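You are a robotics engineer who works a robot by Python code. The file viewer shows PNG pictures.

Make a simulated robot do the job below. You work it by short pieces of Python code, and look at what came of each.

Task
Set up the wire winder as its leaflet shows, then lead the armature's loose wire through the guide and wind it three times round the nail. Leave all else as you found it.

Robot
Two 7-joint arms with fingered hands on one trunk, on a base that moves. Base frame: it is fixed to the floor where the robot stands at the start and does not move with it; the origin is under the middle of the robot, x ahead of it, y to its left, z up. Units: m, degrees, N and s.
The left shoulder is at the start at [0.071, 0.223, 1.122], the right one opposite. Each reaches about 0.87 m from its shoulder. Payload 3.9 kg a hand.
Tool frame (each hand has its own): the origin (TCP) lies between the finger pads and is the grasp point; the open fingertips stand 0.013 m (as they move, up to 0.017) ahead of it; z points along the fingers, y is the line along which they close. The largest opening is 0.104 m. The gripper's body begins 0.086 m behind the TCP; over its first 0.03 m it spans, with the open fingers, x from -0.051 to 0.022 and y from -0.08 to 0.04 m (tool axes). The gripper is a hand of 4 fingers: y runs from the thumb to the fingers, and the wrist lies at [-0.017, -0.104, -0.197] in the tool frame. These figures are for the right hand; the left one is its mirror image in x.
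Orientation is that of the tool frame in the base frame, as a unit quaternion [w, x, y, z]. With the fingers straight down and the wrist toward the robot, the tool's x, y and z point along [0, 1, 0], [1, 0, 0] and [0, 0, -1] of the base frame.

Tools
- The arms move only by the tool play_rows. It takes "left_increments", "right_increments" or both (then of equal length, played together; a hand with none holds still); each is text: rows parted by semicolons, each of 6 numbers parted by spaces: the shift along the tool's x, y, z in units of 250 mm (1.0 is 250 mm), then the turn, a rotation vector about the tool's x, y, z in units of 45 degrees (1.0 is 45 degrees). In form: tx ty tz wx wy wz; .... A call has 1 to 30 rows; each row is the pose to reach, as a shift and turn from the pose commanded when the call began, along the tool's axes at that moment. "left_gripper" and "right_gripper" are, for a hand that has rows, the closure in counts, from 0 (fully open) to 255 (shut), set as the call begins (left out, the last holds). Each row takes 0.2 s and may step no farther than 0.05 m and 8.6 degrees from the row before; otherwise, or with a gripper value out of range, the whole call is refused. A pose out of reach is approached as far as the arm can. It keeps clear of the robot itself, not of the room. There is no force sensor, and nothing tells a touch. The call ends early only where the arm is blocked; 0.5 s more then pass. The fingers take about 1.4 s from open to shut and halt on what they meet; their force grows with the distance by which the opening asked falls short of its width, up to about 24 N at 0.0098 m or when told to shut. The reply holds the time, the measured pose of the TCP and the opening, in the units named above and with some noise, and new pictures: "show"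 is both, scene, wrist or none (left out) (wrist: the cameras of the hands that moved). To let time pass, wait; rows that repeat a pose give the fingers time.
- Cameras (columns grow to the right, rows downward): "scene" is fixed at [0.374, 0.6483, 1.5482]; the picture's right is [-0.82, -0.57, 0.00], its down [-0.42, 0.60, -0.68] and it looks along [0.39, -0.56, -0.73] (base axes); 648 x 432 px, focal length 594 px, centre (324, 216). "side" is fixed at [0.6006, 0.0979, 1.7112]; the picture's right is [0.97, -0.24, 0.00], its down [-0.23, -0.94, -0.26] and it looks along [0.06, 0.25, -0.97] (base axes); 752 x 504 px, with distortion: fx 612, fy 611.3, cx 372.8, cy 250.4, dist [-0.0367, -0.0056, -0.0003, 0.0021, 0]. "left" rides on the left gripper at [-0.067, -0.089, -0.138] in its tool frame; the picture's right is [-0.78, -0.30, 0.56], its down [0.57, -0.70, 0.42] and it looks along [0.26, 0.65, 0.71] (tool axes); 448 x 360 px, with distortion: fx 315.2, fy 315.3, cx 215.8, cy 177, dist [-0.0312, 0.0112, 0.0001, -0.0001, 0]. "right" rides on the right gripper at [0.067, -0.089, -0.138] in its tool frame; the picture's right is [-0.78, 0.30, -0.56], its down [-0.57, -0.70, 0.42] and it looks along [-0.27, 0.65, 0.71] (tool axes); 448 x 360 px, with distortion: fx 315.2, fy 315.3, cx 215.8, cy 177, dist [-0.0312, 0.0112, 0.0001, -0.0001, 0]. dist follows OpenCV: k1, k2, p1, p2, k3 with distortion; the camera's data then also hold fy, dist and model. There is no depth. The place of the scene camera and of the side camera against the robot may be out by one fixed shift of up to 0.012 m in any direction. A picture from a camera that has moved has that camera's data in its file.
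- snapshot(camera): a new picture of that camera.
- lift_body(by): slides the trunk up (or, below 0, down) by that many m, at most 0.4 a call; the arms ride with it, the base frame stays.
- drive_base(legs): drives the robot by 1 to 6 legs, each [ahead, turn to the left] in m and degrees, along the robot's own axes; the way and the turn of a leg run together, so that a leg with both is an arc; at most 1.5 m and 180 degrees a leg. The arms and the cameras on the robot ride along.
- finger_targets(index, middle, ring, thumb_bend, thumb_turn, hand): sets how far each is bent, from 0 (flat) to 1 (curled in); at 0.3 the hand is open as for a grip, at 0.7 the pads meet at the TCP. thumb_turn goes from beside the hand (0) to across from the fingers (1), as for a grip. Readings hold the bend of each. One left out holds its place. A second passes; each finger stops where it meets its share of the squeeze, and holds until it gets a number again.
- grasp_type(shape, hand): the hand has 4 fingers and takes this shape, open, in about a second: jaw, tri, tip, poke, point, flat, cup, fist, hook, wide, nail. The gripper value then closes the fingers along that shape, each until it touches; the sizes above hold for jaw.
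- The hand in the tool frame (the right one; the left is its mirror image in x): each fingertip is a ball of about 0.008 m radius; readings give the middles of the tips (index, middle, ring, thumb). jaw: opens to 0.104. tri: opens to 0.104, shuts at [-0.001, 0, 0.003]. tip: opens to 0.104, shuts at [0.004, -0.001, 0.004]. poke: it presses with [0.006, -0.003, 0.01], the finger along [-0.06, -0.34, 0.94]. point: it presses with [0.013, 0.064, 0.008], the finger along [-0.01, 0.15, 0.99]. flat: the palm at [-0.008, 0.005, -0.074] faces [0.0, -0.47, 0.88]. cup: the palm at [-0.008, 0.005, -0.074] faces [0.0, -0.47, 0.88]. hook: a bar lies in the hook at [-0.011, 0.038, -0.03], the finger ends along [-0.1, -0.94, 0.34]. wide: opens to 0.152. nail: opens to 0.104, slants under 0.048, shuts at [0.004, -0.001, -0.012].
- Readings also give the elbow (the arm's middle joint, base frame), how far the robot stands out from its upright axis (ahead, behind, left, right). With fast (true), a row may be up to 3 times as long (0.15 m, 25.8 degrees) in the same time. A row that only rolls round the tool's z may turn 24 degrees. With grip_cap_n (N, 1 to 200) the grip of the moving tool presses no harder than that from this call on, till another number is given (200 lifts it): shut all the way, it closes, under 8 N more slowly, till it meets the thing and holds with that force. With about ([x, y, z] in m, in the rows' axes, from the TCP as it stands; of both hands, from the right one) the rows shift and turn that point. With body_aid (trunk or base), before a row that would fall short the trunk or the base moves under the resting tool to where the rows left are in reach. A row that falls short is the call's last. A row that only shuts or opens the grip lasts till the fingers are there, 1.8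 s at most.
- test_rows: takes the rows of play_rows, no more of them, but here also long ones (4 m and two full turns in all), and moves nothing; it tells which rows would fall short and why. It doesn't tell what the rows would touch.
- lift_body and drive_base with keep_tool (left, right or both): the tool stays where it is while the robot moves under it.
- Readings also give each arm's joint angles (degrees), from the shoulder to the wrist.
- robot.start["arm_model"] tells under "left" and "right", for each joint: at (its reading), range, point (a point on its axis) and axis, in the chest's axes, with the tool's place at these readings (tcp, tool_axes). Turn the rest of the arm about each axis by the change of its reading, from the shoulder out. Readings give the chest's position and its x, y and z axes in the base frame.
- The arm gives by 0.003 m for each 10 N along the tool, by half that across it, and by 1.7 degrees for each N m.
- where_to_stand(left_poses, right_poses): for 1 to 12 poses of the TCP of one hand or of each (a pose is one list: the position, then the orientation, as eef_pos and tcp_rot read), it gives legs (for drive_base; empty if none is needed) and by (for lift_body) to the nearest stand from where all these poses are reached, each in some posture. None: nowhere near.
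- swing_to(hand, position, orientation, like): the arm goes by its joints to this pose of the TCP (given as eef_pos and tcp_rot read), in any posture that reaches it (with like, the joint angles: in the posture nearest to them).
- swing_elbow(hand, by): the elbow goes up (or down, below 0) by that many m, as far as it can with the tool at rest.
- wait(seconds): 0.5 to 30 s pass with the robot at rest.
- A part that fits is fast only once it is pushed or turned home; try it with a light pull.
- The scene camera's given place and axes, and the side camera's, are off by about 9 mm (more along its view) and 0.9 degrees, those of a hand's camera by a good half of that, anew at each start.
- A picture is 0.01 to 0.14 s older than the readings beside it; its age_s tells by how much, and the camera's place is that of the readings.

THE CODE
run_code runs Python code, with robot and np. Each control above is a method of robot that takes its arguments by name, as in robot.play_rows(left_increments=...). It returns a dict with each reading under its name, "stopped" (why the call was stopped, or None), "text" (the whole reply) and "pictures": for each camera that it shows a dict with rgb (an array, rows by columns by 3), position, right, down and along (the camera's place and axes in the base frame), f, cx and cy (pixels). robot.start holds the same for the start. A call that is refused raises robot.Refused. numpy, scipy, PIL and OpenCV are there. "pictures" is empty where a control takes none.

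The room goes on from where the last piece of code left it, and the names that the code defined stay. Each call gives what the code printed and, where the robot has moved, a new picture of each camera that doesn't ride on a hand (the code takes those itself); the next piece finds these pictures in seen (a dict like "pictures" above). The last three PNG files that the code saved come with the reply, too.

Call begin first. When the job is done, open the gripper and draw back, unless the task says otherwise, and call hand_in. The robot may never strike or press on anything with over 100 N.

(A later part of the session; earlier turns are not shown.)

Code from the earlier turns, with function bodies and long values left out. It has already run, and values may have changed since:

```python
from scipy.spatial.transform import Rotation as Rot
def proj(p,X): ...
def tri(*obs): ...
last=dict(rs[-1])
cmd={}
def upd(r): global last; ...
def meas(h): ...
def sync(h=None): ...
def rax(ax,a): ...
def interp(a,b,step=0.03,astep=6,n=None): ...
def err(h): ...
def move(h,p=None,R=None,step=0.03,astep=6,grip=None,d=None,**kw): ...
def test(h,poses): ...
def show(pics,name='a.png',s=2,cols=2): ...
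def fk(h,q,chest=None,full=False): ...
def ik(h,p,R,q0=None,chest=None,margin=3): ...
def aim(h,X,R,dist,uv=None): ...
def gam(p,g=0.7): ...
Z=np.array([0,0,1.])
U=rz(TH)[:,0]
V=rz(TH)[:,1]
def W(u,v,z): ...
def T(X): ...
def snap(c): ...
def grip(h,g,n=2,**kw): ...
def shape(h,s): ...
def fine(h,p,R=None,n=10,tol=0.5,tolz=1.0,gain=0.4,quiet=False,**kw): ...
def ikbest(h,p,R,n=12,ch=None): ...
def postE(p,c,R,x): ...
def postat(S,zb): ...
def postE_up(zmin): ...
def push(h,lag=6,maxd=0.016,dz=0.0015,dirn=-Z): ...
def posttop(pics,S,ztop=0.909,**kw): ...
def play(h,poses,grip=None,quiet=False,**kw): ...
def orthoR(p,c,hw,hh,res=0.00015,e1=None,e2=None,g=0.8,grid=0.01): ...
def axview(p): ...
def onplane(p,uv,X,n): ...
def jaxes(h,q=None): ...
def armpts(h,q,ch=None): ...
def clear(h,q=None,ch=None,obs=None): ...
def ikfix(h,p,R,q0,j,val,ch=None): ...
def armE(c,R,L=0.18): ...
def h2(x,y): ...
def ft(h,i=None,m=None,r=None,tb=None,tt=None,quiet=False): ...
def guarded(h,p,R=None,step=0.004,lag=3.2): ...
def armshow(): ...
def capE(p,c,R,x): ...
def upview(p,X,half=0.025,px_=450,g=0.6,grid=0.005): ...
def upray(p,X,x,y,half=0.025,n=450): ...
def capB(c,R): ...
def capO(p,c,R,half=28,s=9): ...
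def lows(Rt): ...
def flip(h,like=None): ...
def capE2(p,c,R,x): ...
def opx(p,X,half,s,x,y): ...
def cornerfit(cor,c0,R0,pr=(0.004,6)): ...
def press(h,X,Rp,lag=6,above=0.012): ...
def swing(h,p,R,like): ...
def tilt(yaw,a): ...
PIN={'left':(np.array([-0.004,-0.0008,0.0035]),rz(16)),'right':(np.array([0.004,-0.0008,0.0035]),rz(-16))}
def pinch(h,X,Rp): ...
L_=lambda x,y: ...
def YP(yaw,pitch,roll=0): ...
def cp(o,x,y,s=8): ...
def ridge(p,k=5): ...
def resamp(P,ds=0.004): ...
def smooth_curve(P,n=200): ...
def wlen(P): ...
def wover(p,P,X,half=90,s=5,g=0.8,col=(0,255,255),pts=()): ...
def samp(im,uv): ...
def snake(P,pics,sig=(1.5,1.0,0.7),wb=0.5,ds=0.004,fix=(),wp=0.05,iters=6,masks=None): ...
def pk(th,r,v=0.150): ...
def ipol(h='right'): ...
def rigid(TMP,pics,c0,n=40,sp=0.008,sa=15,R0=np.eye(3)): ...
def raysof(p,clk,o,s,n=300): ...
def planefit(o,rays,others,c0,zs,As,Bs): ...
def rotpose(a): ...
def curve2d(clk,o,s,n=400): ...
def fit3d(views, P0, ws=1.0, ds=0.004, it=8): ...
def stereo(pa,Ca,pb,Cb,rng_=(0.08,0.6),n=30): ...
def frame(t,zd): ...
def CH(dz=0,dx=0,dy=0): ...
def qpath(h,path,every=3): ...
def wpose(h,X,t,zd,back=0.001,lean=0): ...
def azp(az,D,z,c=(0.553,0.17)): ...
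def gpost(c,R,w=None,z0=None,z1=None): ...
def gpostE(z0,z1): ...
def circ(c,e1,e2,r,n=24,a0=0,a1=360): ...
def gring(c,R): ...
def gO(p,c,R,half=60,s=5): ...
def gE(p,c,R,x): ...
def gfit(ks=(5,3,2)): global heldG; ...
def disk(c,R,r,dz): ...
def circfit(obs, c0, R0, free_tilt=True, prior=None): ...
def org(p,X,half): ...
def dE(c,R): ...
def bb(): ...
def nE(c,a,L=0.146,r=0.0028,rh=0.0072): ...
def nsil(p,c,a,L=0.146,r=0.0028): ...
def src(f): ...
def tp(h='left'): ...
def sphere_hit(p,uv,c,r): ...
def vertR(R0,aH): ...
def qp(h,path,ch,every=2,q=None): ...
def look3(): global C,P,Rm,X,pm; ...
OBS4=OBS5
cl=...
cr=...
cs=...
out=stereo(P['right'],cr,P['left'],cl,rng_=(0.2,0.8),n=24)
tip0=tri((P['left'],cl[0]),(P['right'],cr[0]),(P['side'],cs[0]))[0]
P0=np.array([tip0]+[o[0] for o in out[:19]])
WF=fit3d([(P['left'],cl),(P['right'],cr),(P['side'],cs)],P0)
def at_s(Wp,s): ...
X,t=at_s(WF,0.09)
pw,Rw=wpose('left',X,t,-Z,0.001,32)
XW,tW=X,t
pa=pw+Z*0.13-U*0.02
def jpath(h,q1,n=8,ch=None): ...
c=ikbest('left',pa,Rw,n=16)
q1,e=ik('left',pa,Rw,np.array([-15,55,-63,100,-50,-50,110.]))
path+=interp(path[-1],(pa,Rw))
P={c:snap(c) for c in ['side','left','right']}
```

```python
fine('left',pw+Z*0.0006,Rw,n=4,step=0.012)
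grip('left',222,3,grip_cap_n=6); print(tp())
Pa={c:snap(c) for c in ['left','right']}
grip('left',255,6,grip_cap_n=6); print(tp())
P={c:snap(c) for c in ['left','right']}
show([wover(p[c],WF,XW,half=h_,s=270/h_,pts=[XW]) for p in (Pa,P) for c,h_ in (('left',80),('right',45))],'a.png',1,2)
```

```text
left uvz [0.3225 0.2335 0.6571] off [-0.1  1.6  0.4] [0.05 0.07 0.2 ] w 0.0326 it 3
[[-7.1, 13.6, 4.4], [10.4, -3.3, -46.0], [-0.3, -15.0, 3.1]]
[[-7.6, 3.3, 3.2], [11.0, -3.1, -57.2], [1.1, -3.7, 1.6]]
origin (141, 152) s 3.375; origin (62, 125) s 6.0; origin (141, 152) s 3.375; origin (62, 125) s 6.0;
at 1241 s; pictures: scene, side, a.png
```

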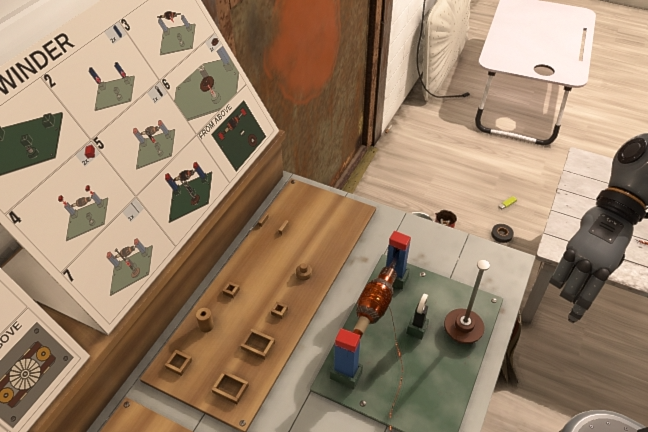

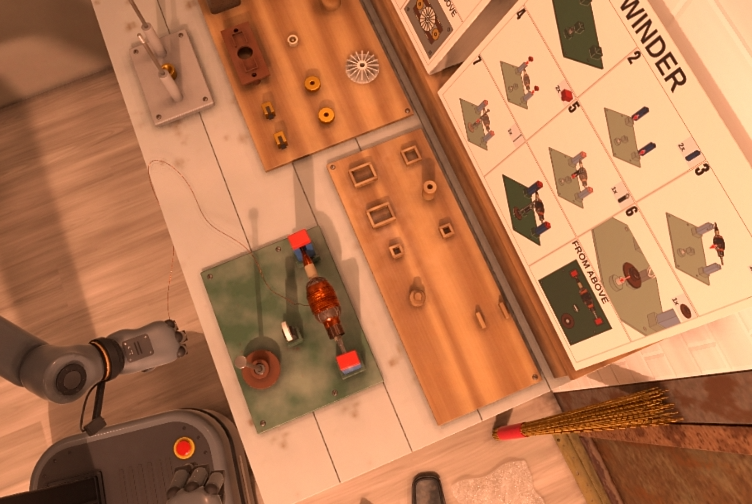

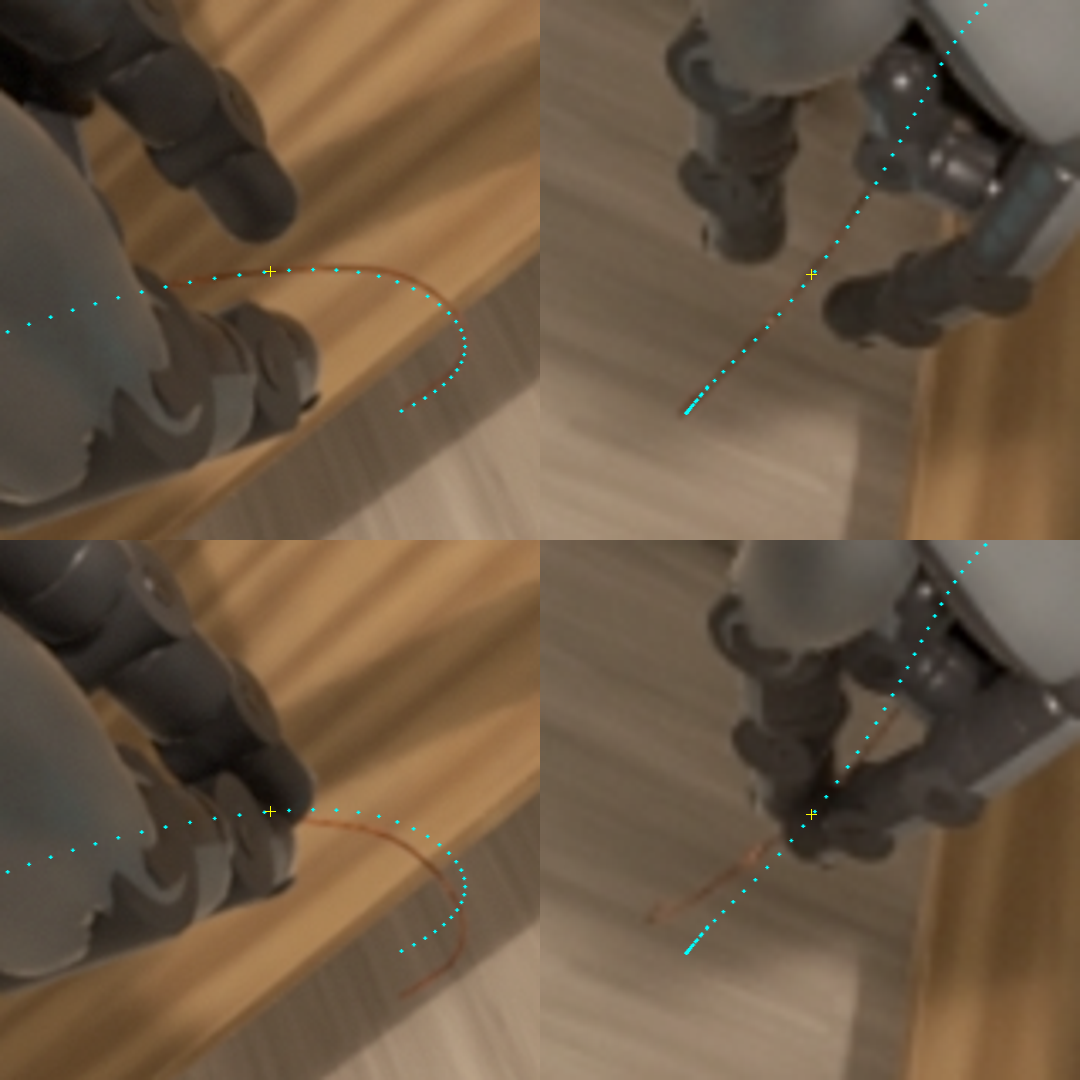

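```python
APEX=W(0.42,0.46,0.82)
def rotpath(h,c,axis,ang,n):
    p0,R0=cmd[h]; axis=np.array(axis,float); axis/=np.linalg.norm(axis)
    return [(c+Rot.from_rotvec(axis*np.radians(a)).as_matrix()@(p0-c),Rot.from_rotvec(axis*np.radians(a)).as_matrix()@R0) for a in np.linspace(0,ang,n+1)[1:]]
d=cmd['left'][0]-APEX; axs=np.cross(d,Z)
pl=rotpath('left',APEX,axs,52,12)
print([T(p).round(3) for p,R in pl[::3]],T(pl[-1][0]),np.round(np.array([T(pl[-1][1][:,i]) for i in range(3)]),2))
for dz in (0.0,0.1):
    print(dz); qp('left',pl,CH(dz),3)
```

```text
[array([0.317, 0.222, 0.676]), array([0.307, 0.198, 0.738]), array([0.302, 0.188, 0.804]), array([0.304, 0.192, 0.871])] [0.3083 0.2018 0.9145] [[-0.07  0.79 -0.61]
 [ 0.96 -0.12 -0.26]
 [-0.28 -0.6  -0.75]]
0.0
0 [-11.  47. -65.  83. -48. -43. 114.] 0.0 0.141
3 [-13.  59. -64. 101. -39. -36. 114.] 0.0 0.149
6 [-16.  72. -59. 113. -33. -25. 119.] 0.0 0.17
9 [-27.  82. -45. 120. -30.  -8. 128.] 0.0 0.196
11 [-39.  86. -29. 121. -25.   5. 129.] 0.0 0.212
0.1
0 [ -1.  31. -73.  47. -64. -35. 140.] 0.0 0.141
3 [ -6.  45. -69.  72. -57. -27. 134.] 0.0 0.149
6 [ -9.  57. -65.  87. -54. -17. 139.] 0.0 0.17
9 [-21.  63. -47.  96. -54.   2. 142.] 0.0 0.196
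11 [-27.  65. -37.  99. -48.  14. 140.] 0.0 0.212
at 1241 s; pictures: none, as the robot has not moved
```

```python
upd(robot.lift_body(by=0.06)); sync()
print(T(cmd['left'][0]),T(cmd['right'][0]))
def RU(a): return Rot.from_rotvec(U*np.radians(a)).as_matrix()
Rl=RU(-58)@cmd['left'][1]; print(np.round(np.array([T(Rl[:,i]) for i in range(3)]),2))
pl=interp(cmd['left'],(W(0.325,0.200,0.80),RU(-30)@cmd['left'][1]),step=0.02,astep=5); pl+=interp(pl[-1],(W(0.33,0.205,0.89),Rl),step=0.02,astep=5)
qpath('left',pl,3)
Rr0=RU(60)@YP(0,0); print(np.round(np.array([T(Rr0[:,i]) for i in range(3)]),2))
pr=interp(cmd['right'],(W(0.33,0.04,0.87),Rr0)); qpath('right',pr,3)
```

```text
[0.3226 0.232  0.7166] [0.3417 0.0031 0.8821]
[[ 0.02  0.67 -0.74]
 [ 1.    0.03  0.05]
 [ 0.05 -0.74 -0.67]]
0 [-10.  47. -65.  80. -53. -41. 119.] 0.0 0.147
3 [-15.  55. -59.  88. -64. -28. 138.] 0.0 0.159
6 [-22.  59. -45.  92. -90. -15. 169.] 5.5 0.172
9 [-35.  54. -27. 100. -90.  -0. 169.] 32.8 0.194
11 [-42.  30.  -9.  93. -52.  31. 117.] 0.0 0.188
[[ 0.    0.5   0.87]
 [ 1.    0.   -0.  ]
 [-0.    0.87 -0.5 ]]
0 [ 29.  43. -90.  95. -10.   5.  46.] 0.0 0.161
3 [ 20.  41. -83.  93.  -4.   6.  50.] 0.0 0.153
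6 [ 12.  37. -76.  92.   1.   6.  54.] 0.0 0.148
9 [  4.  33. -70.  91.   6.   5.  57.] 0.0 0.148
12 [ -4.  28. -64.  91.  10.   3.  61.] 0.0 0.152
14 [-10.  24. -59.  91.  12.   1.  63.] 0.0 0.158
at 1243 s; pictures: scene, side
```

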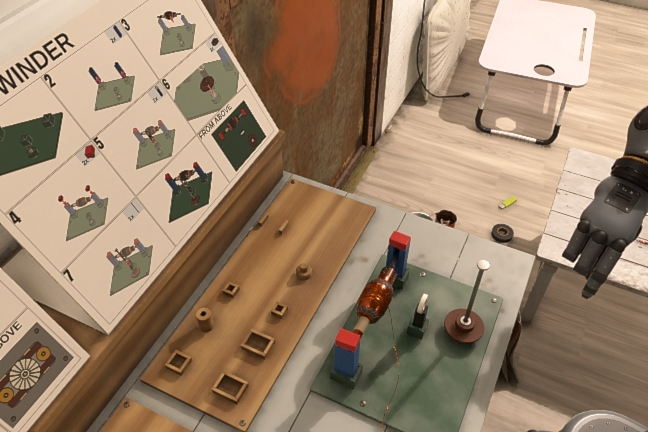

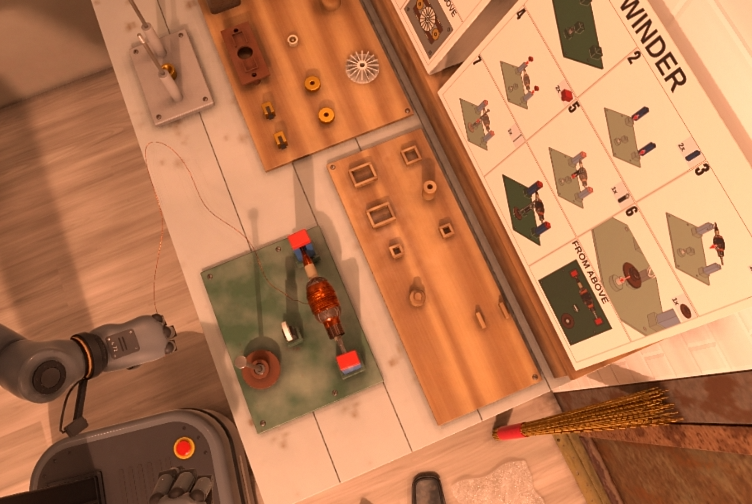

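```python
test('left',pl)
for pit,roll in [(0,-58),(15,-55),(25,-50)]:
    Rl2=RU(roll)@cmd['left'][1]@rax((1,0,0),-pit)
    p2=interp(cmd['left'],(W(0.33,0.195,0.89),Rl2),step=0.02,astep=5)
    print(pit,roll); qpath('left',p2,3)
```

```text
every row is in reach
left fingertips at the last pose, as now bent (base frame): [[0.301, 0.244, 0.893], [0.285, 0.3, 0.92], [0.279, 0.317, 0.911], [0.293, 0.25, 0.888]]
0 -58
0 [-10.  48. -65.  80. -52. -41. 119.] 0.0 0.147
3 [-14.  57. -59.  88. -64. -28. 138.] 0.0 0.159
6 [-23.  60. -44.  92. -90. -14. 169.] 5.2 0.174
9 [-35.  55. -27. 100. -90.  -0. 169.] 31.3 0.194
11 [-42.  31. -11.  94. -50.  29. 116.] 0.0 0.188
15 -55
0 [-10.  47. -65.  80. -54. -42. 121.] 0.0 0.15
3 [-15.  55. -60.  86. -69. -34. 143.] 0.0 0.168
6 [-22.  59. -51.  91. -90. -29. 169.] 3.3 0.187
9 [-32.  57. -39. 100. -90. -24. 169.] 30.6 0.21
11 [-39.  53. -30. 106. -90. -18. 169.] 48.2 0.22
25 -50
0 [-10.  47. -65.  79. -55. -43. 122.] 0.0 0.151
3 [-14.  54. -62.  85. -71. -40. 144.] 0.0 0.174
6 [-18.  58. -58.  89. -87. -40. 167.] 0.0 0.195
9 [-26.  58. -50.  97. -90. -41. 169.] 24.1 0.218
11 [-31.  58. -46. 103. -90. -42. 169.] 41.4 0.234
at 1243 s; pictures: scene, side
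```

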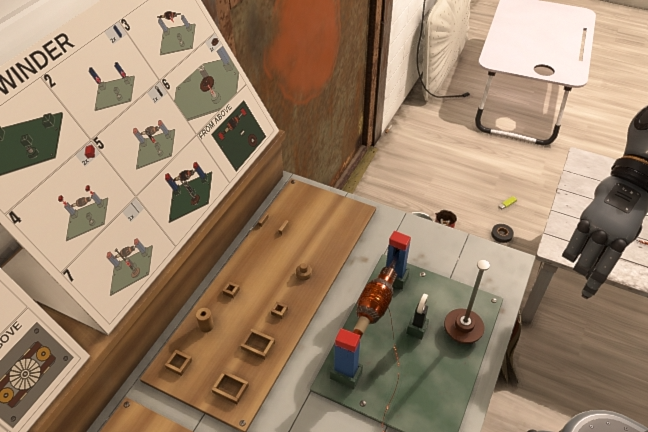

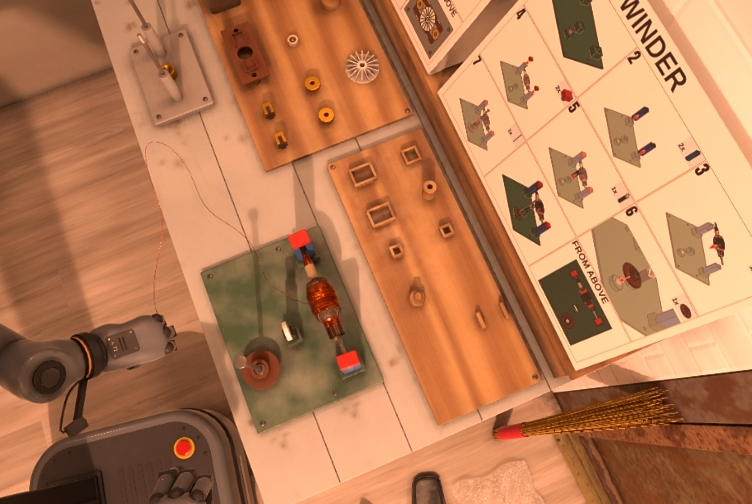

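```python
def RA(a,deg): a=np.array(a,float); return Rot.from_rotvec(a/np.linalg.norm(a)*np.radians(deg)).as_matrix()
def hd(deg,el=0): return np.cos(np.radians(el))*(np.cos(np.radians(deg))*U+np.sin(np.radians(deg))*V)+np.sin(np.radians(el))*Z
def axes(R): return np.round(np.array([T(R[:,i]) for i in range(3)]),2).tolist()
Rl2=RA(hd(-35),-25)@RA(Z,-5)@cmd['left'][1]; print(axes(Rl2))
p2=interp(cmd['left'],(W(0.335,0.195,0.80),RA(hd(-35),-12)@cmd['left'][1]),step=0.02,astep=5); p2+=interp(p2[-1],(W(0.35,0.20,0.90),Rl2),step=0.02,astep=5)
qpath('left',p2,2)
```

```text
[[0.1, 0.97, -0.2], [0.98, -0.13, -0.16], [-0.18, -0.18, -0.97]]
0 [-10.  47. -66.  82. -47. -44. 112.] 0.0 0.143
2 [-10.  52. -65.  93. -38. -44. 107.] 0.0 0.147
4 [ -9.  57. -65. 102. -30. -44. 103.] 0.0 0.158
6 [ -8.  64. -64. 110. -24. -40. 101.] 0.0 0.16
8 [ -7.  72. -63. 116. -17. -36. 100.] 0.0 0.163
10 [ -6.  79. -62. 122. -11. -31. 100.] 0.0 0.171
at 1243 s; pictures: none, as the robot has not moved
```

```python
play('left',p2); print(last['left_joint angles'],tp())
Rr0=RA(Z,-25)@RU(55)@YP(0,0); print(axes(Rr0))
pr=interp(cmd['right'],(W(0.30,0.07,0.86),Rr0)); qpath('right',pr,4)
play('right',pr)
P={c:snap(c) for c in ['side','left','right']}
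show([gam(P['left'],0.8),gam(P['right'],0.8)],'a.png',2,2)
```

```text
left uvz [0.3504 0.201  0.9009] err mm [0.4 1.  0.9] deg [-0.2 -0.1 -0.1] w 0.0
[-7.5, 79.1, -60.5, 121.7, -10.5, -30.5, 98.4] [[-7.6, 3.3, 3.2], [10.3, -1.8, -56.6], [1.1, -3.7, 1.6]]
[[0.24, 0.52, 0.82], [0.91, -0.42, -0.0], [0.35, 0.74, -0.57]]
0 [ 26.  42. -88.  95. -11.   4.  45.] 0.0 0.163
4 [  6.  36. -72.  94.  -9.   3.  45.] 0.0 0.163
8 [-12.  25. -59.  93.  -8.   2.  43.] 0.0 0.174
12 [-28.  10. -49.  90.  -7.   2.  42.] 0.0 0.196
16 [-42.  -6. -42.  88.  -6.   4.  40.] 0.0 0.221
17 [-45. -10. -40.  87.  -5.   5.  40.] 0.0 0.227
!! stopped None ["right hand out of reach, approached as far as the arm can: row 17 (row 17: the arm would meet the robot's body; short by 0.006 m and 7.0 degrees)"] err [ 6.3472 -8.2737  4.    ] [-4.7839 -5.9812 10.0327]
at 1249 s; pictures: scene, side, a.png
```

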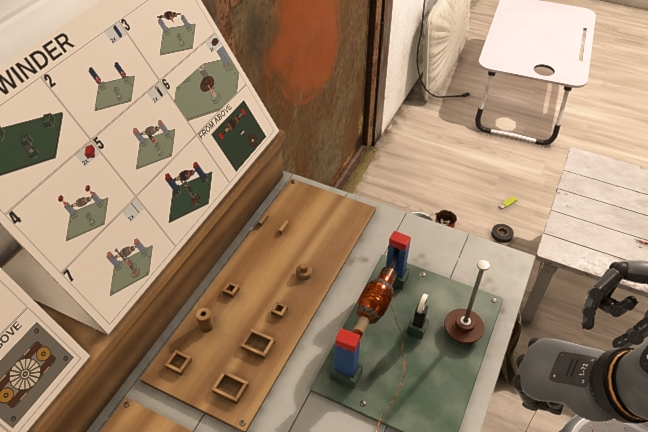

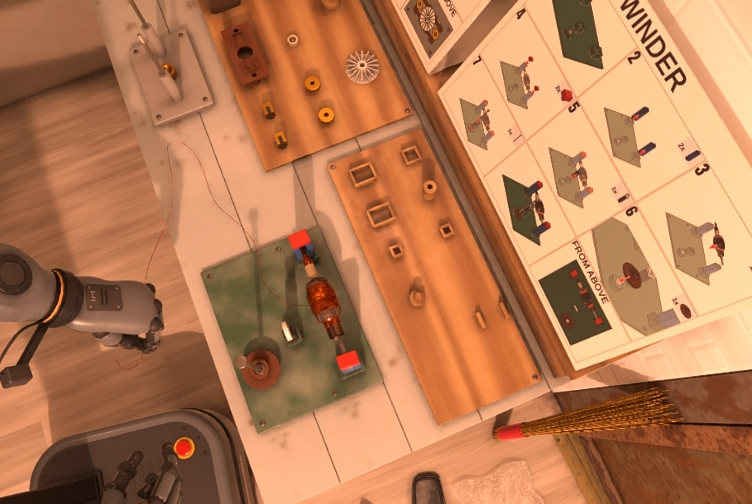

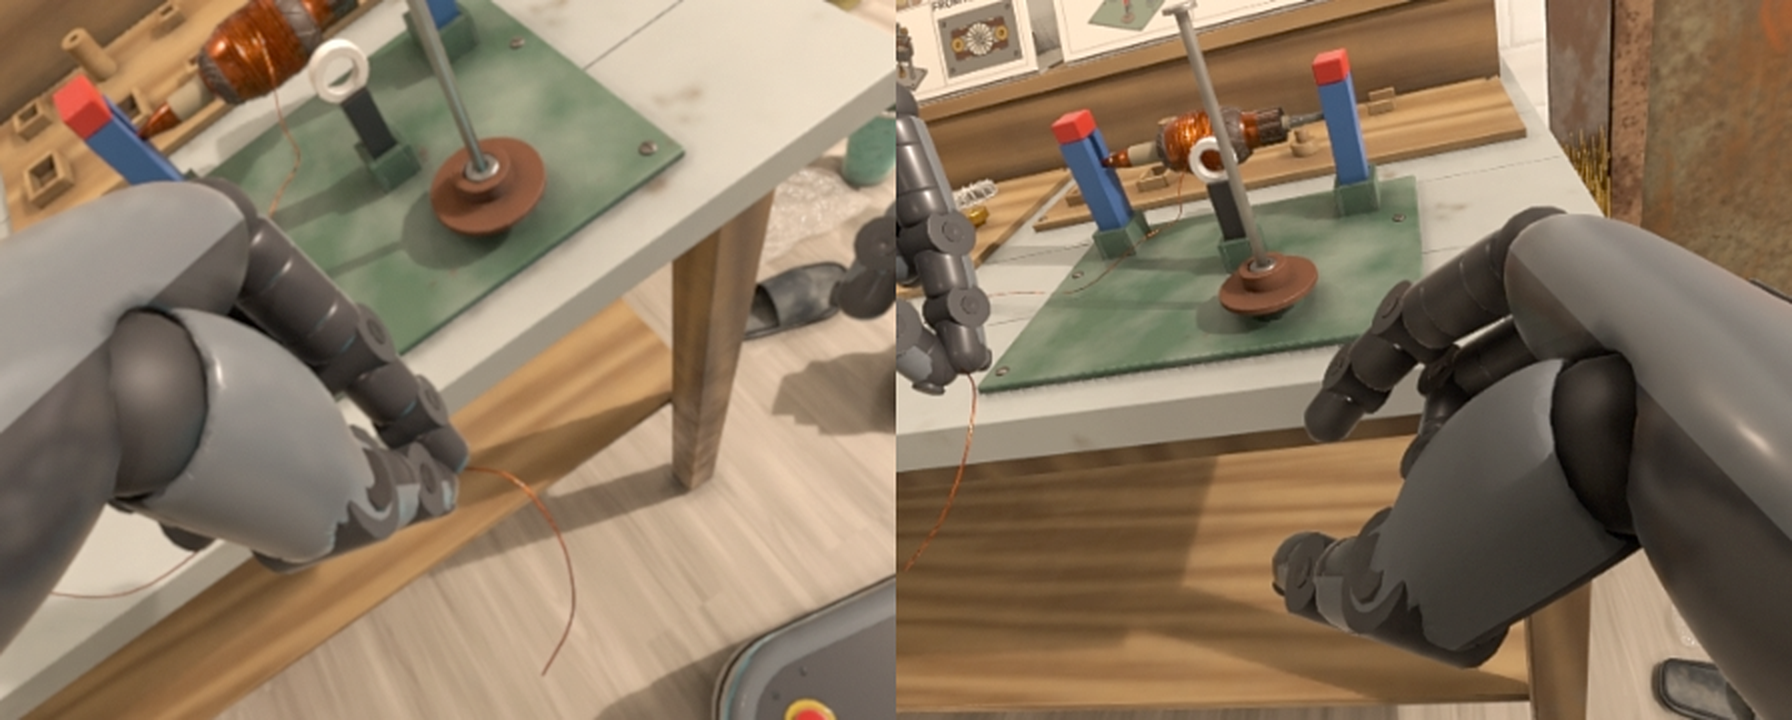

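```python
R2=YP(70,35); p2=aim('right',W(0.33,0.18,0.88),R2,0.27); print(T(p2))
pr=interp(cmd['right'],(p2,R2)); qpath('right',pr,4); play('right',pr)
P={c:snap(c) for c in ['side','left','right']}
C=W(0.33,0.185,0.88)
show([wover(P['left'],None,(260,280),half=70,s=4),wover(P['right'],None,C,half=56,s=5),wover(P['side'],None,(132,350),half=35,s=8)],'a.png',1,3)
```

```text
[0.3582 0.071  0.9282]
0 [-35.   2. -45.  89.  -6.   4.  40.] 0.0 0.208
4 [-21.  14. -53.  91.  -9.   6.  39.] 0.0 0.186
8 [ -6.  25. -62.  92. -12.   7.  40.] 0.0 0.17
12 [ 12.  32. -73.  92. -17.   9.  40.] 0.0 0.168
13 [ 17.  34. -76.  92. -18.  10.  41.] 0.0 0.17
right uvz [0.359  0.0719 0.9277] err mm [ 0.9  0.9 -0.5] deg [ 0.2 -0.1  0.1] w 0.0287
origin (190, 210) s 4; origin (56, 124) s 5; origin (97, 315) s 8;
at 1252 s; pictures: scene, side, a.png
```

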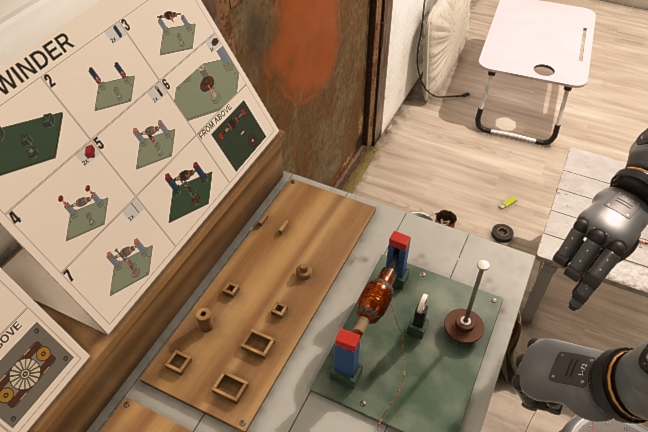

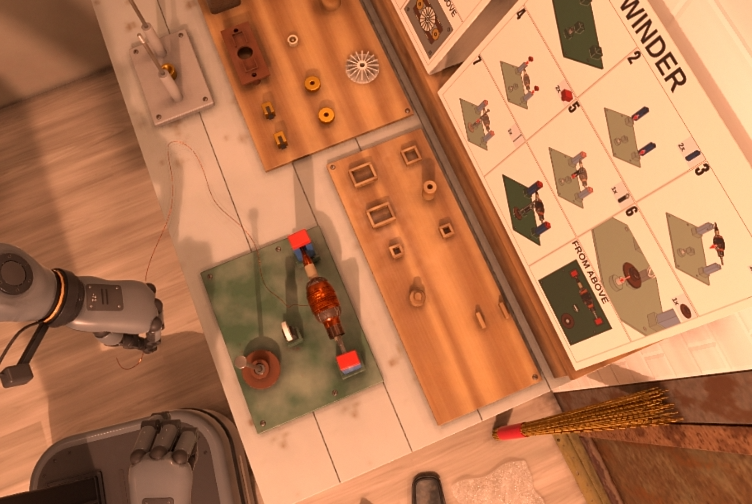

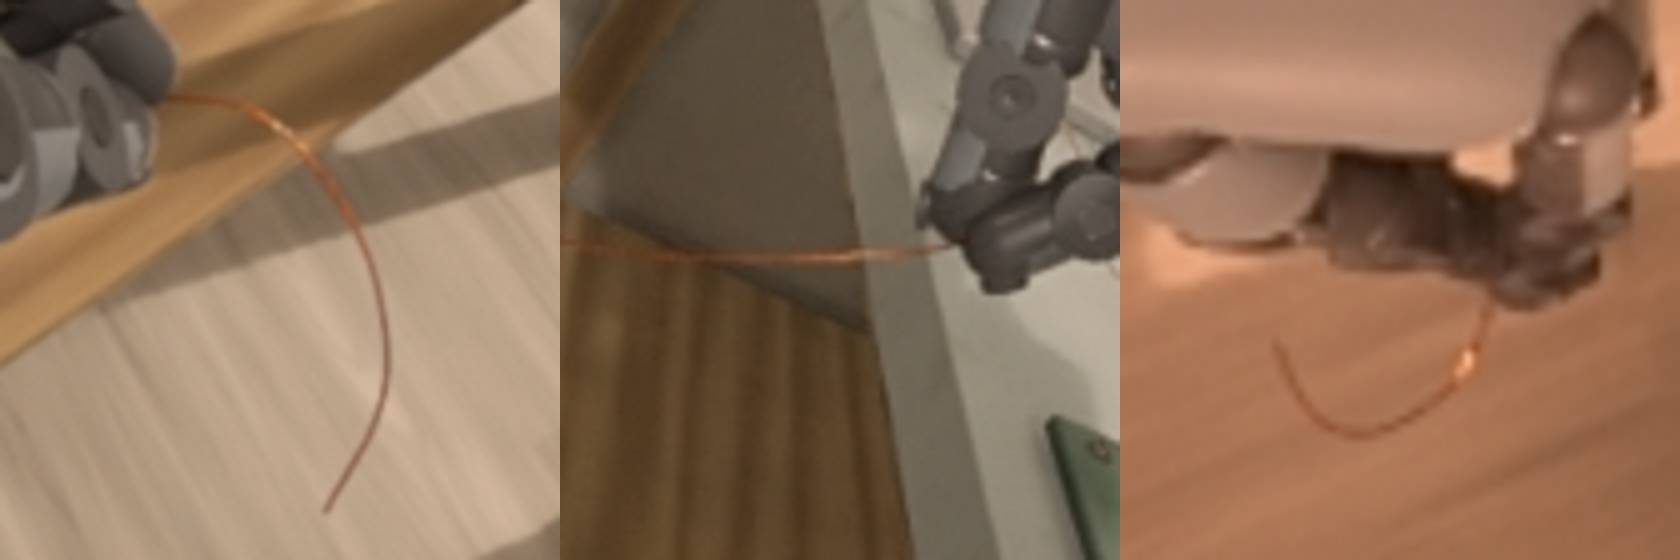

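```python
show([wover(P['right'],None,(85,175),half=70,s=6)],'a.png',1,1)
cl=curve2d([(327,513),(350,474),(374,428),(387,380),(385,325),(372,270),(350,215),(318,167),(283,129),(250,109),(210,100),(172,98)],(190,210),4)
cs=curve2d([(x-1120,y) for x,y in [(1278,345),(1292,383),(1312,415),(1338,433),(1365,437),(1400,425),(1435,398),(1463,369),(1478,340),(1488,312)]],(97,315),8)
out=stereo(P['left'],cl,P['side'],cs,rng_=(0.12,0.3),n=12)
for X,d,i in out: print(T(X),round(d,1),i,proj(P['right'],X).round(0))
```

```text
origin (15, 105) s 6; [0.2935 0.2054 0.8554] 0.1 2 [ 55. 171.]
[0.2958 0.1983 0.8611] 0.0 42 [ 61. 171.]
[0.3039 0.1974 0.8102] 0.0 292 [ 40. 220.]
[0.306  0.1888 0.8374] 0.1 238 [ 57. 204.]
[0.3091 0.1832 0.8602] 0.0 203 [ 75. 189.]
[0.311  0.1795 0.8852] 0.0 151 [ 95. 169.]
[0.3146 0.1774 0.8971] 0.0 145 [107. 160.]
[0.3222 0.177  0.8906] 0.0 223 [111. 171.]
[0.3278 0.1772 0.8948] 0.0 257 [121. 170.]
[0.322  0.1773 0.9317] 0.1 76 [141. 130.]
[0.3391 0.1827 0.8972] 0.1 352 [133. 171.]
[0.3253 0.1836 0.9435] 0.1 7 [152. 117.]
at 1252 s; pictures: a.png
```

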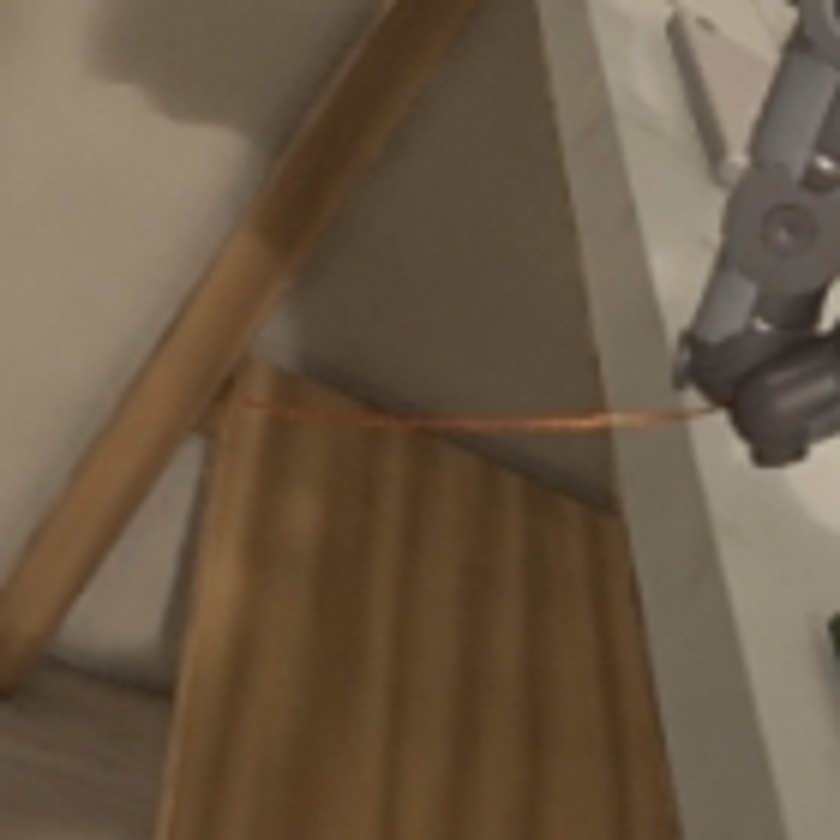

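```python
cr=curve2d([(240,403),(300,411),(370,418),(450,424),(530,425),(620,420),(680,414),(720,409)],(15,105),6)
out=stereo(P['left'],cl,P['right'],cr,rng_=(0.12,0.3),n=12)
ND=fit3d([(P['left'],cl),(P['right'],cr),(P['side'],cs)],np.array([o[0] for o in out]),ws=0.3)
pm,Rm=meas('left')
for s in np.arange(0,0.09,0.01):
    X,t=at_s(ND,s); print(round(s,2),T(X),T(t).round(2),(Rm.T@(X-pm)*1000).round(1),(Rm.T@t).round(2))
print(wlen(ND))
```

```text
rms px 0.33
0.0 [0.2936 0.2059 0.8546] [-0.22  0.79 -0.57] [ 10.  -49.   54.6] [ 0.87 -0.23  0.44]
0.01 [0.296  0.198  0.8603] [-0.27  0.77 -0.58] [  1.4 -46.6  50.1] [ 0.84 -0.28  0.46]
0.02 [0.2992 0.1906 0.8662] [-0.4   0.7  -0.59] [ -6.7 -43.3  45.3] [ 0.76 -0.39  0.51]
0.03 [0.3042 0.1844 0.8721] [-0.61  0.52 -0.6 ] [-13.4 -38.5  39.8] [ 0.57 -0.57  0.59]
0.04 [0.3111 0.1802 0.878 ] [-0.74  0.33 -0.59] [-18.1 -32.2  33.7] [ 0.37 -0.67  0.64]
0.05 [0.3187 0.1777 0.8839] [-0.79  0.15 -0.6 ] [-20.9 -25.3  27. ] [ 0.19 -0.7   0.69]
0.06 [0.3268 0.1772 0.8897] [-0.84 -0.07 -0.54] [-21.8 -18.2  20.1] [-0.04 -0.73  0.68]
0.07 [0.3353 0.1796 0.8943] [-0.82 -0.45 -0.36] [-19.7 -10.9  13.7] [-0.44 -0.68  0.58]
0.08 [0.3421 0.1863 0.8966] [-0.55 -0.82 -0.14] [-12.9  -5.5   9. ] [-0.82 -0.41  0.39]
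0.08368110869269678
at 1252 s; pictures: none, as the robot has not moved
```

```python
NDH=(ND-pm)@Rm   # needle in the tool frame
print(last['chest position'])
Rt=RA(Z,35)@cmd['left'][1]; print(axes(Rt))
pl=interp(cmd['left'],(W(0.38,0.22,0.96),RA(Z,5)@cmd['left'][1]),step=0.02); pl+=interp(pl[-1],(W(0.535,0.225,0.985),Rt),step=0.02,astep=4)
qpath('left',pl,2)
R2=YP(95,40); p2=aim('right',W(0.53,0.17,0.93),R2,0.30); print(T(p2))
pr=interp(cmd['right'],(W(0.36,-0.02,0.99),YP(75,38))); pr+=interp(pr[-1],(p2,R2)); qpath('right',pr,3)
```

```text
[0.0006, 0.0007, 1.4042]
[[-0.48, 0.85, -0.2], [0.88, 0.45, -0.16], [-0.04, -0.25, -0.97]]
0 [ -7.  82. -60. 124.  -8. -31.  99.] 0.0 0.175
2 [ -6.  87. -57. 128.  -4. -32. 101.] 0.0 0.182
4 [ -3.  89. -56. 130.   3. -35. 102.] 0.0 0.174
6 [  2.  86. -56. 128.  10. -41. 103.] 0.0 0.153
8 [  8.  82. -55. 125.  16. -47. 104.] 0.0 0.142
10 [ 13.  77. -54. 121.  21. -54. 105.] 0.0 0.143
11 [ 15.  75. -54. 118.  23. -57. 106.] 0.0 0.146
[0.604  0.051  0.9797]
0 [ 18.  39. -77.  96. -16.  12.  41.] 0.0 0.182
3 [ 21.  53. -75. 104. -15.  22.  45.] 0.0 0.232
6 [ 37.  42. -81.  84. -12.  34.  51.] 0.0 0.204
9 [ 50.  24. -86.  52.  -7.  52.  53.] 0.0 0.184
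12 [  66.    1. -144.   20.   57.   69.   45.] 26.6 0.188
at 1252 s; pictures: none, as the robot has not moved
```

```python
play('left',pl); print(tp())
play('right',interp(cmd['right'],(W(0.38,-0.02,0.98),YP(72,38))))
upd(robot.lift_body(by=-0.09,keep_tool='both')); print(last['stopped'],err('left'),err('right'))
R2=YP(72,40); p2=aim('right',W(0.53,0.17,0.93),R2,0.30); print(T(p2))
pr=interp(cmd['right'],(p2,R2)); qpath('right',pr,3); play('right',pr)
P={c:snap(c) for c in ['scene','side','left','right']}
pm,Rm=meas('left'); NDp=pm+NDH@Rm.T
show([wover(P['left'],NDp,(260,260),half=90,s=3),wover(P['right'],NDp,NDp[8],half=67,s=4),wover(P['scene'],NDp,NDp[8],half=54,s=5)],'a.png',1,3)
```

```text
left uvz [0.5342 0.2237 0.9869] err mm [-0.8 -1.3  1.9] deg [-0.3  0.1 -0. ] w 0.0
[[-7.6, 3.3, 3.2], [10.3, -1.8, -56.6], [1.1, -3.7, 1.6]]
right uvz [ 0.3805 -0.0191  0.981 ] err mm [0.5 0.9 1. ] deg [0.1 0.  0.1] w 0.0287
None (array([-0.1162, -1.4739,  1.6   ]), array([-0.3281,  0.0288, -0.2337])) (array([0.1931, 0.8352, 1.3   ]), array([-0.0303,  0.0994, -0.0973]))
[0.5516 0.0315 0.9797]
0 [ 30.  56. -74. 111. -15.  15.  57.] 0.0 0.209
3 [ 41.  45. -76.  93. -11.  20.  60.] 0.0 0.177
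5 [ 48.  36. -77.  79.  -8.  26.  61.] 0.0 0.164
right uvz [0.5522 0.0341 0.9795] err mm [ 0.6  2.6 -0.2] deg [-0.2  0.2  0.2] w 0.0287
origin (170, 170) s 3; origin (41, 76) s 4; origin (381, 251) s 5;
at 1261 s; pictures: scene, side, a.png
```

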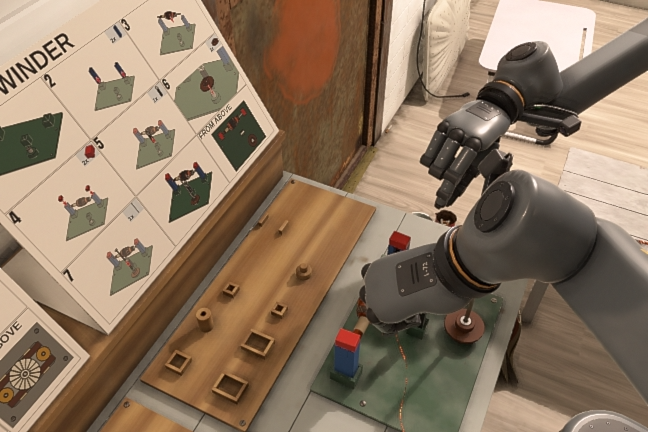

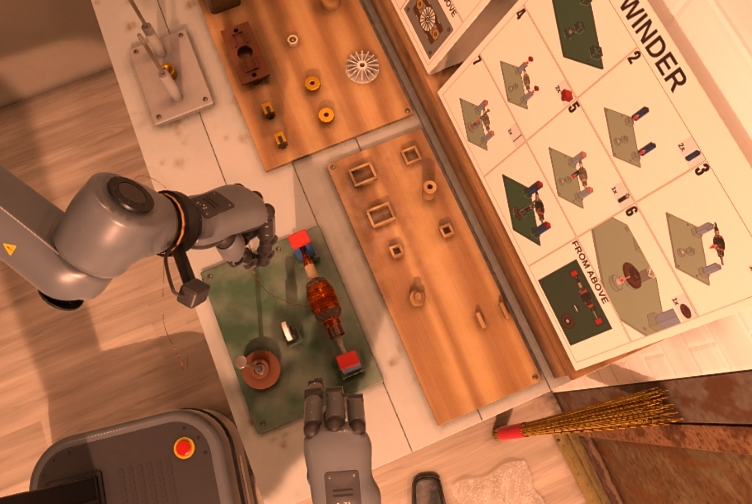

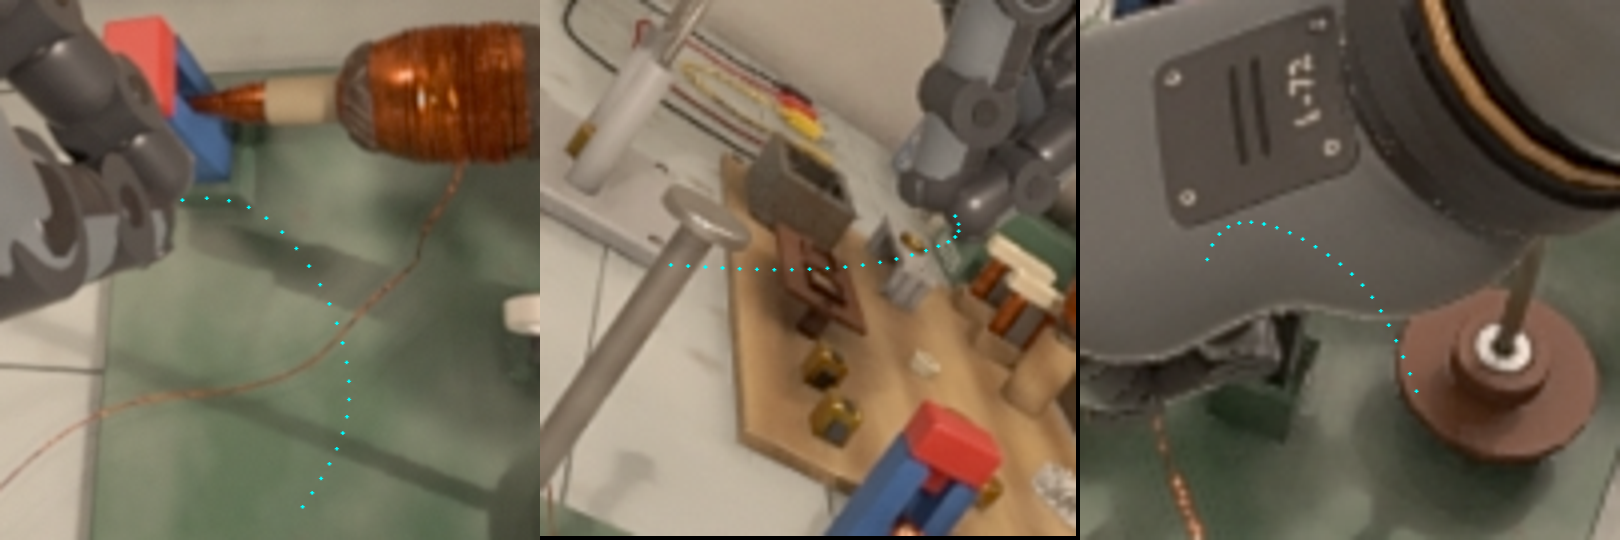

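```python
pr=interp(cmd['right'],(W(0.42,-0.02,0.98),YP(72,35))); pr+=interp(pr[-1],(W(0.34,0.0,0.92),YP(75,25))); pr+=interp(pr[-1],(W(0.342,0.003,0.80),YP(75,20)))
play('right',pr)
grip('left',150,2); shape('left','tri'); grip('left',160,1)
upd(robot.lift_body(by=0.05,keep_tool='both'))
pl=interp(cmd['left'],(W(0.40,0.24,0.97),YP(-5,0))); pl+=interp(pl[-1],(W(0.30,0.25,0.86),YP(-15,-5))); pl+=interp(pl[-1],(W(0.28,0.26,0.77),YP(-20,-5)))
qpath('left',pl,3)
play('left',pl); print(last['left_joint angles'])
P={c:snap(c) for c in ['side','left','right']}
show([gam(P['left'],0.8),gam(P['right'],0.8)],'a.png',2,2)
```

```text
right uvz [0.3417 0.0049 0.8008] err mm [-0.3  1.9  0.8] deg [-0.1 -0.1  0.2] w 0.0287
0 [ 14.  83. -52. 127.  25. -56. 105.] 0.0 0.141
3 [  6.  91. -54. 134.  10. -49. 103.] 0.0 0.144
6 [ -4.  99. -56. 138. -10. -43. 105.] 0.0 0.183
9 [-11.  92. -61. 130. -25. -38. 106.] 0.0 0.205
12 [-15.  83. -64. 118. -37. -32. 107.] 0.0 0.206
15 [-16.  72. -62. 102. -50. -24. 112.] 0.0 0.177
left uvz [0.2798 0.2594 0.7699] err mm [-0.2 -0.6 -0.1] deg [-0.  -0.2 -0.4] w 0.0383
[-16.6, 71.4, -61.8, 101.6, -51.1, -23.4, 112.2]
at 1274 s; pictures: scene, side, a.png
```

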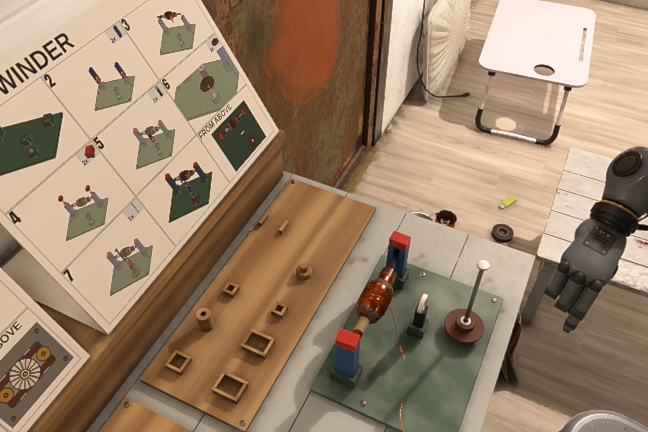

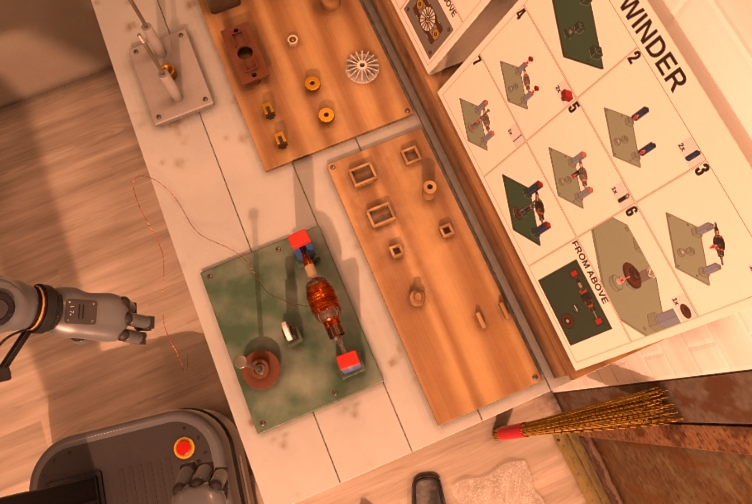

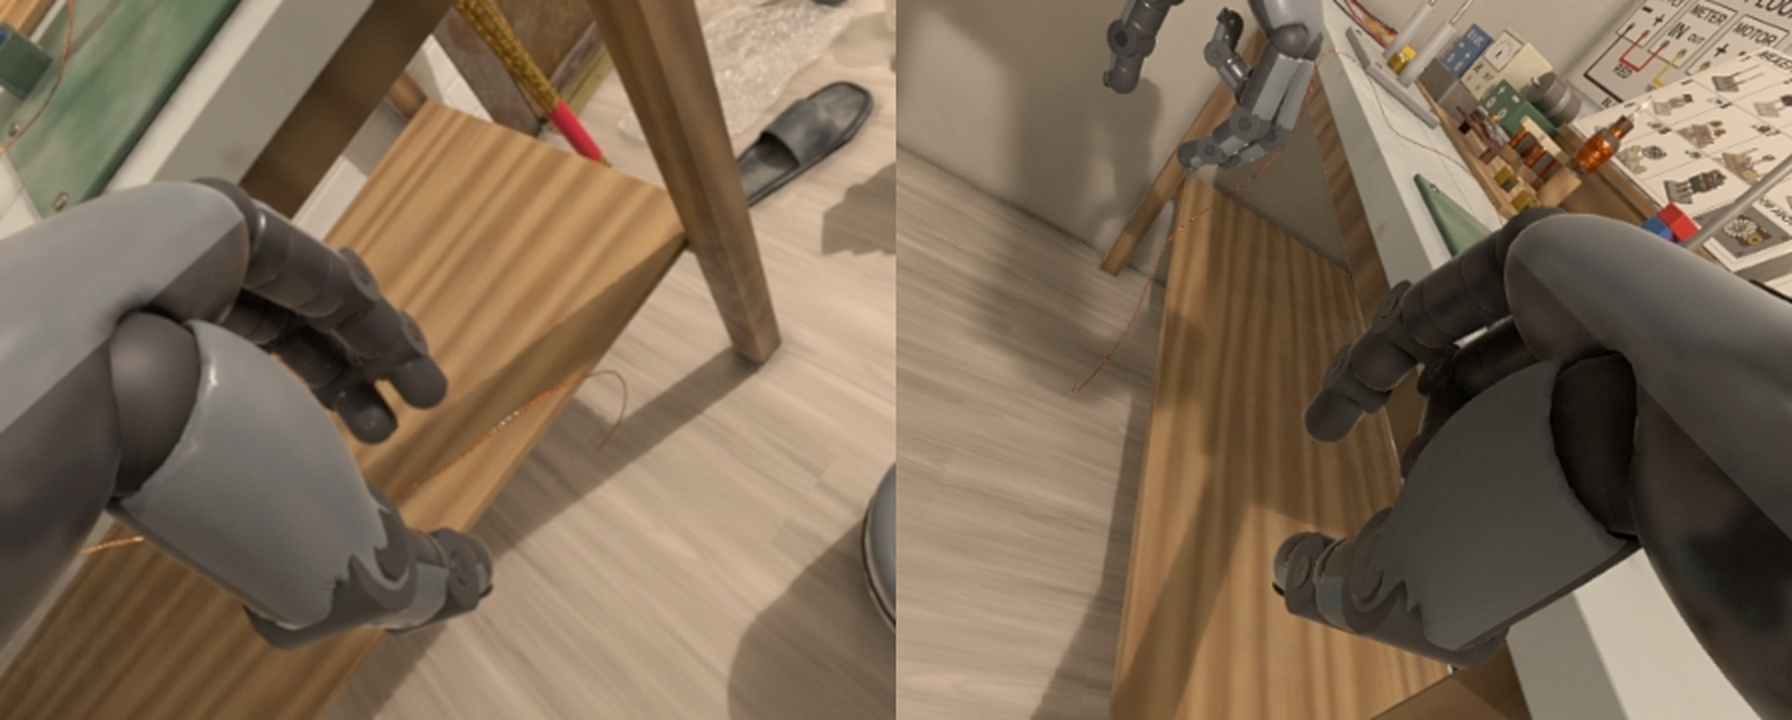

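```python
show([wover(P['left'],None,(255,215),half=65,s=6),wover(P['right'],None,(135,135),half=65,s=6)],'a.png',1,2)
```

```text
origin (190, 150) s 6; origin (70, 70) s 6;
at 1274 s; pictures: a.png
```

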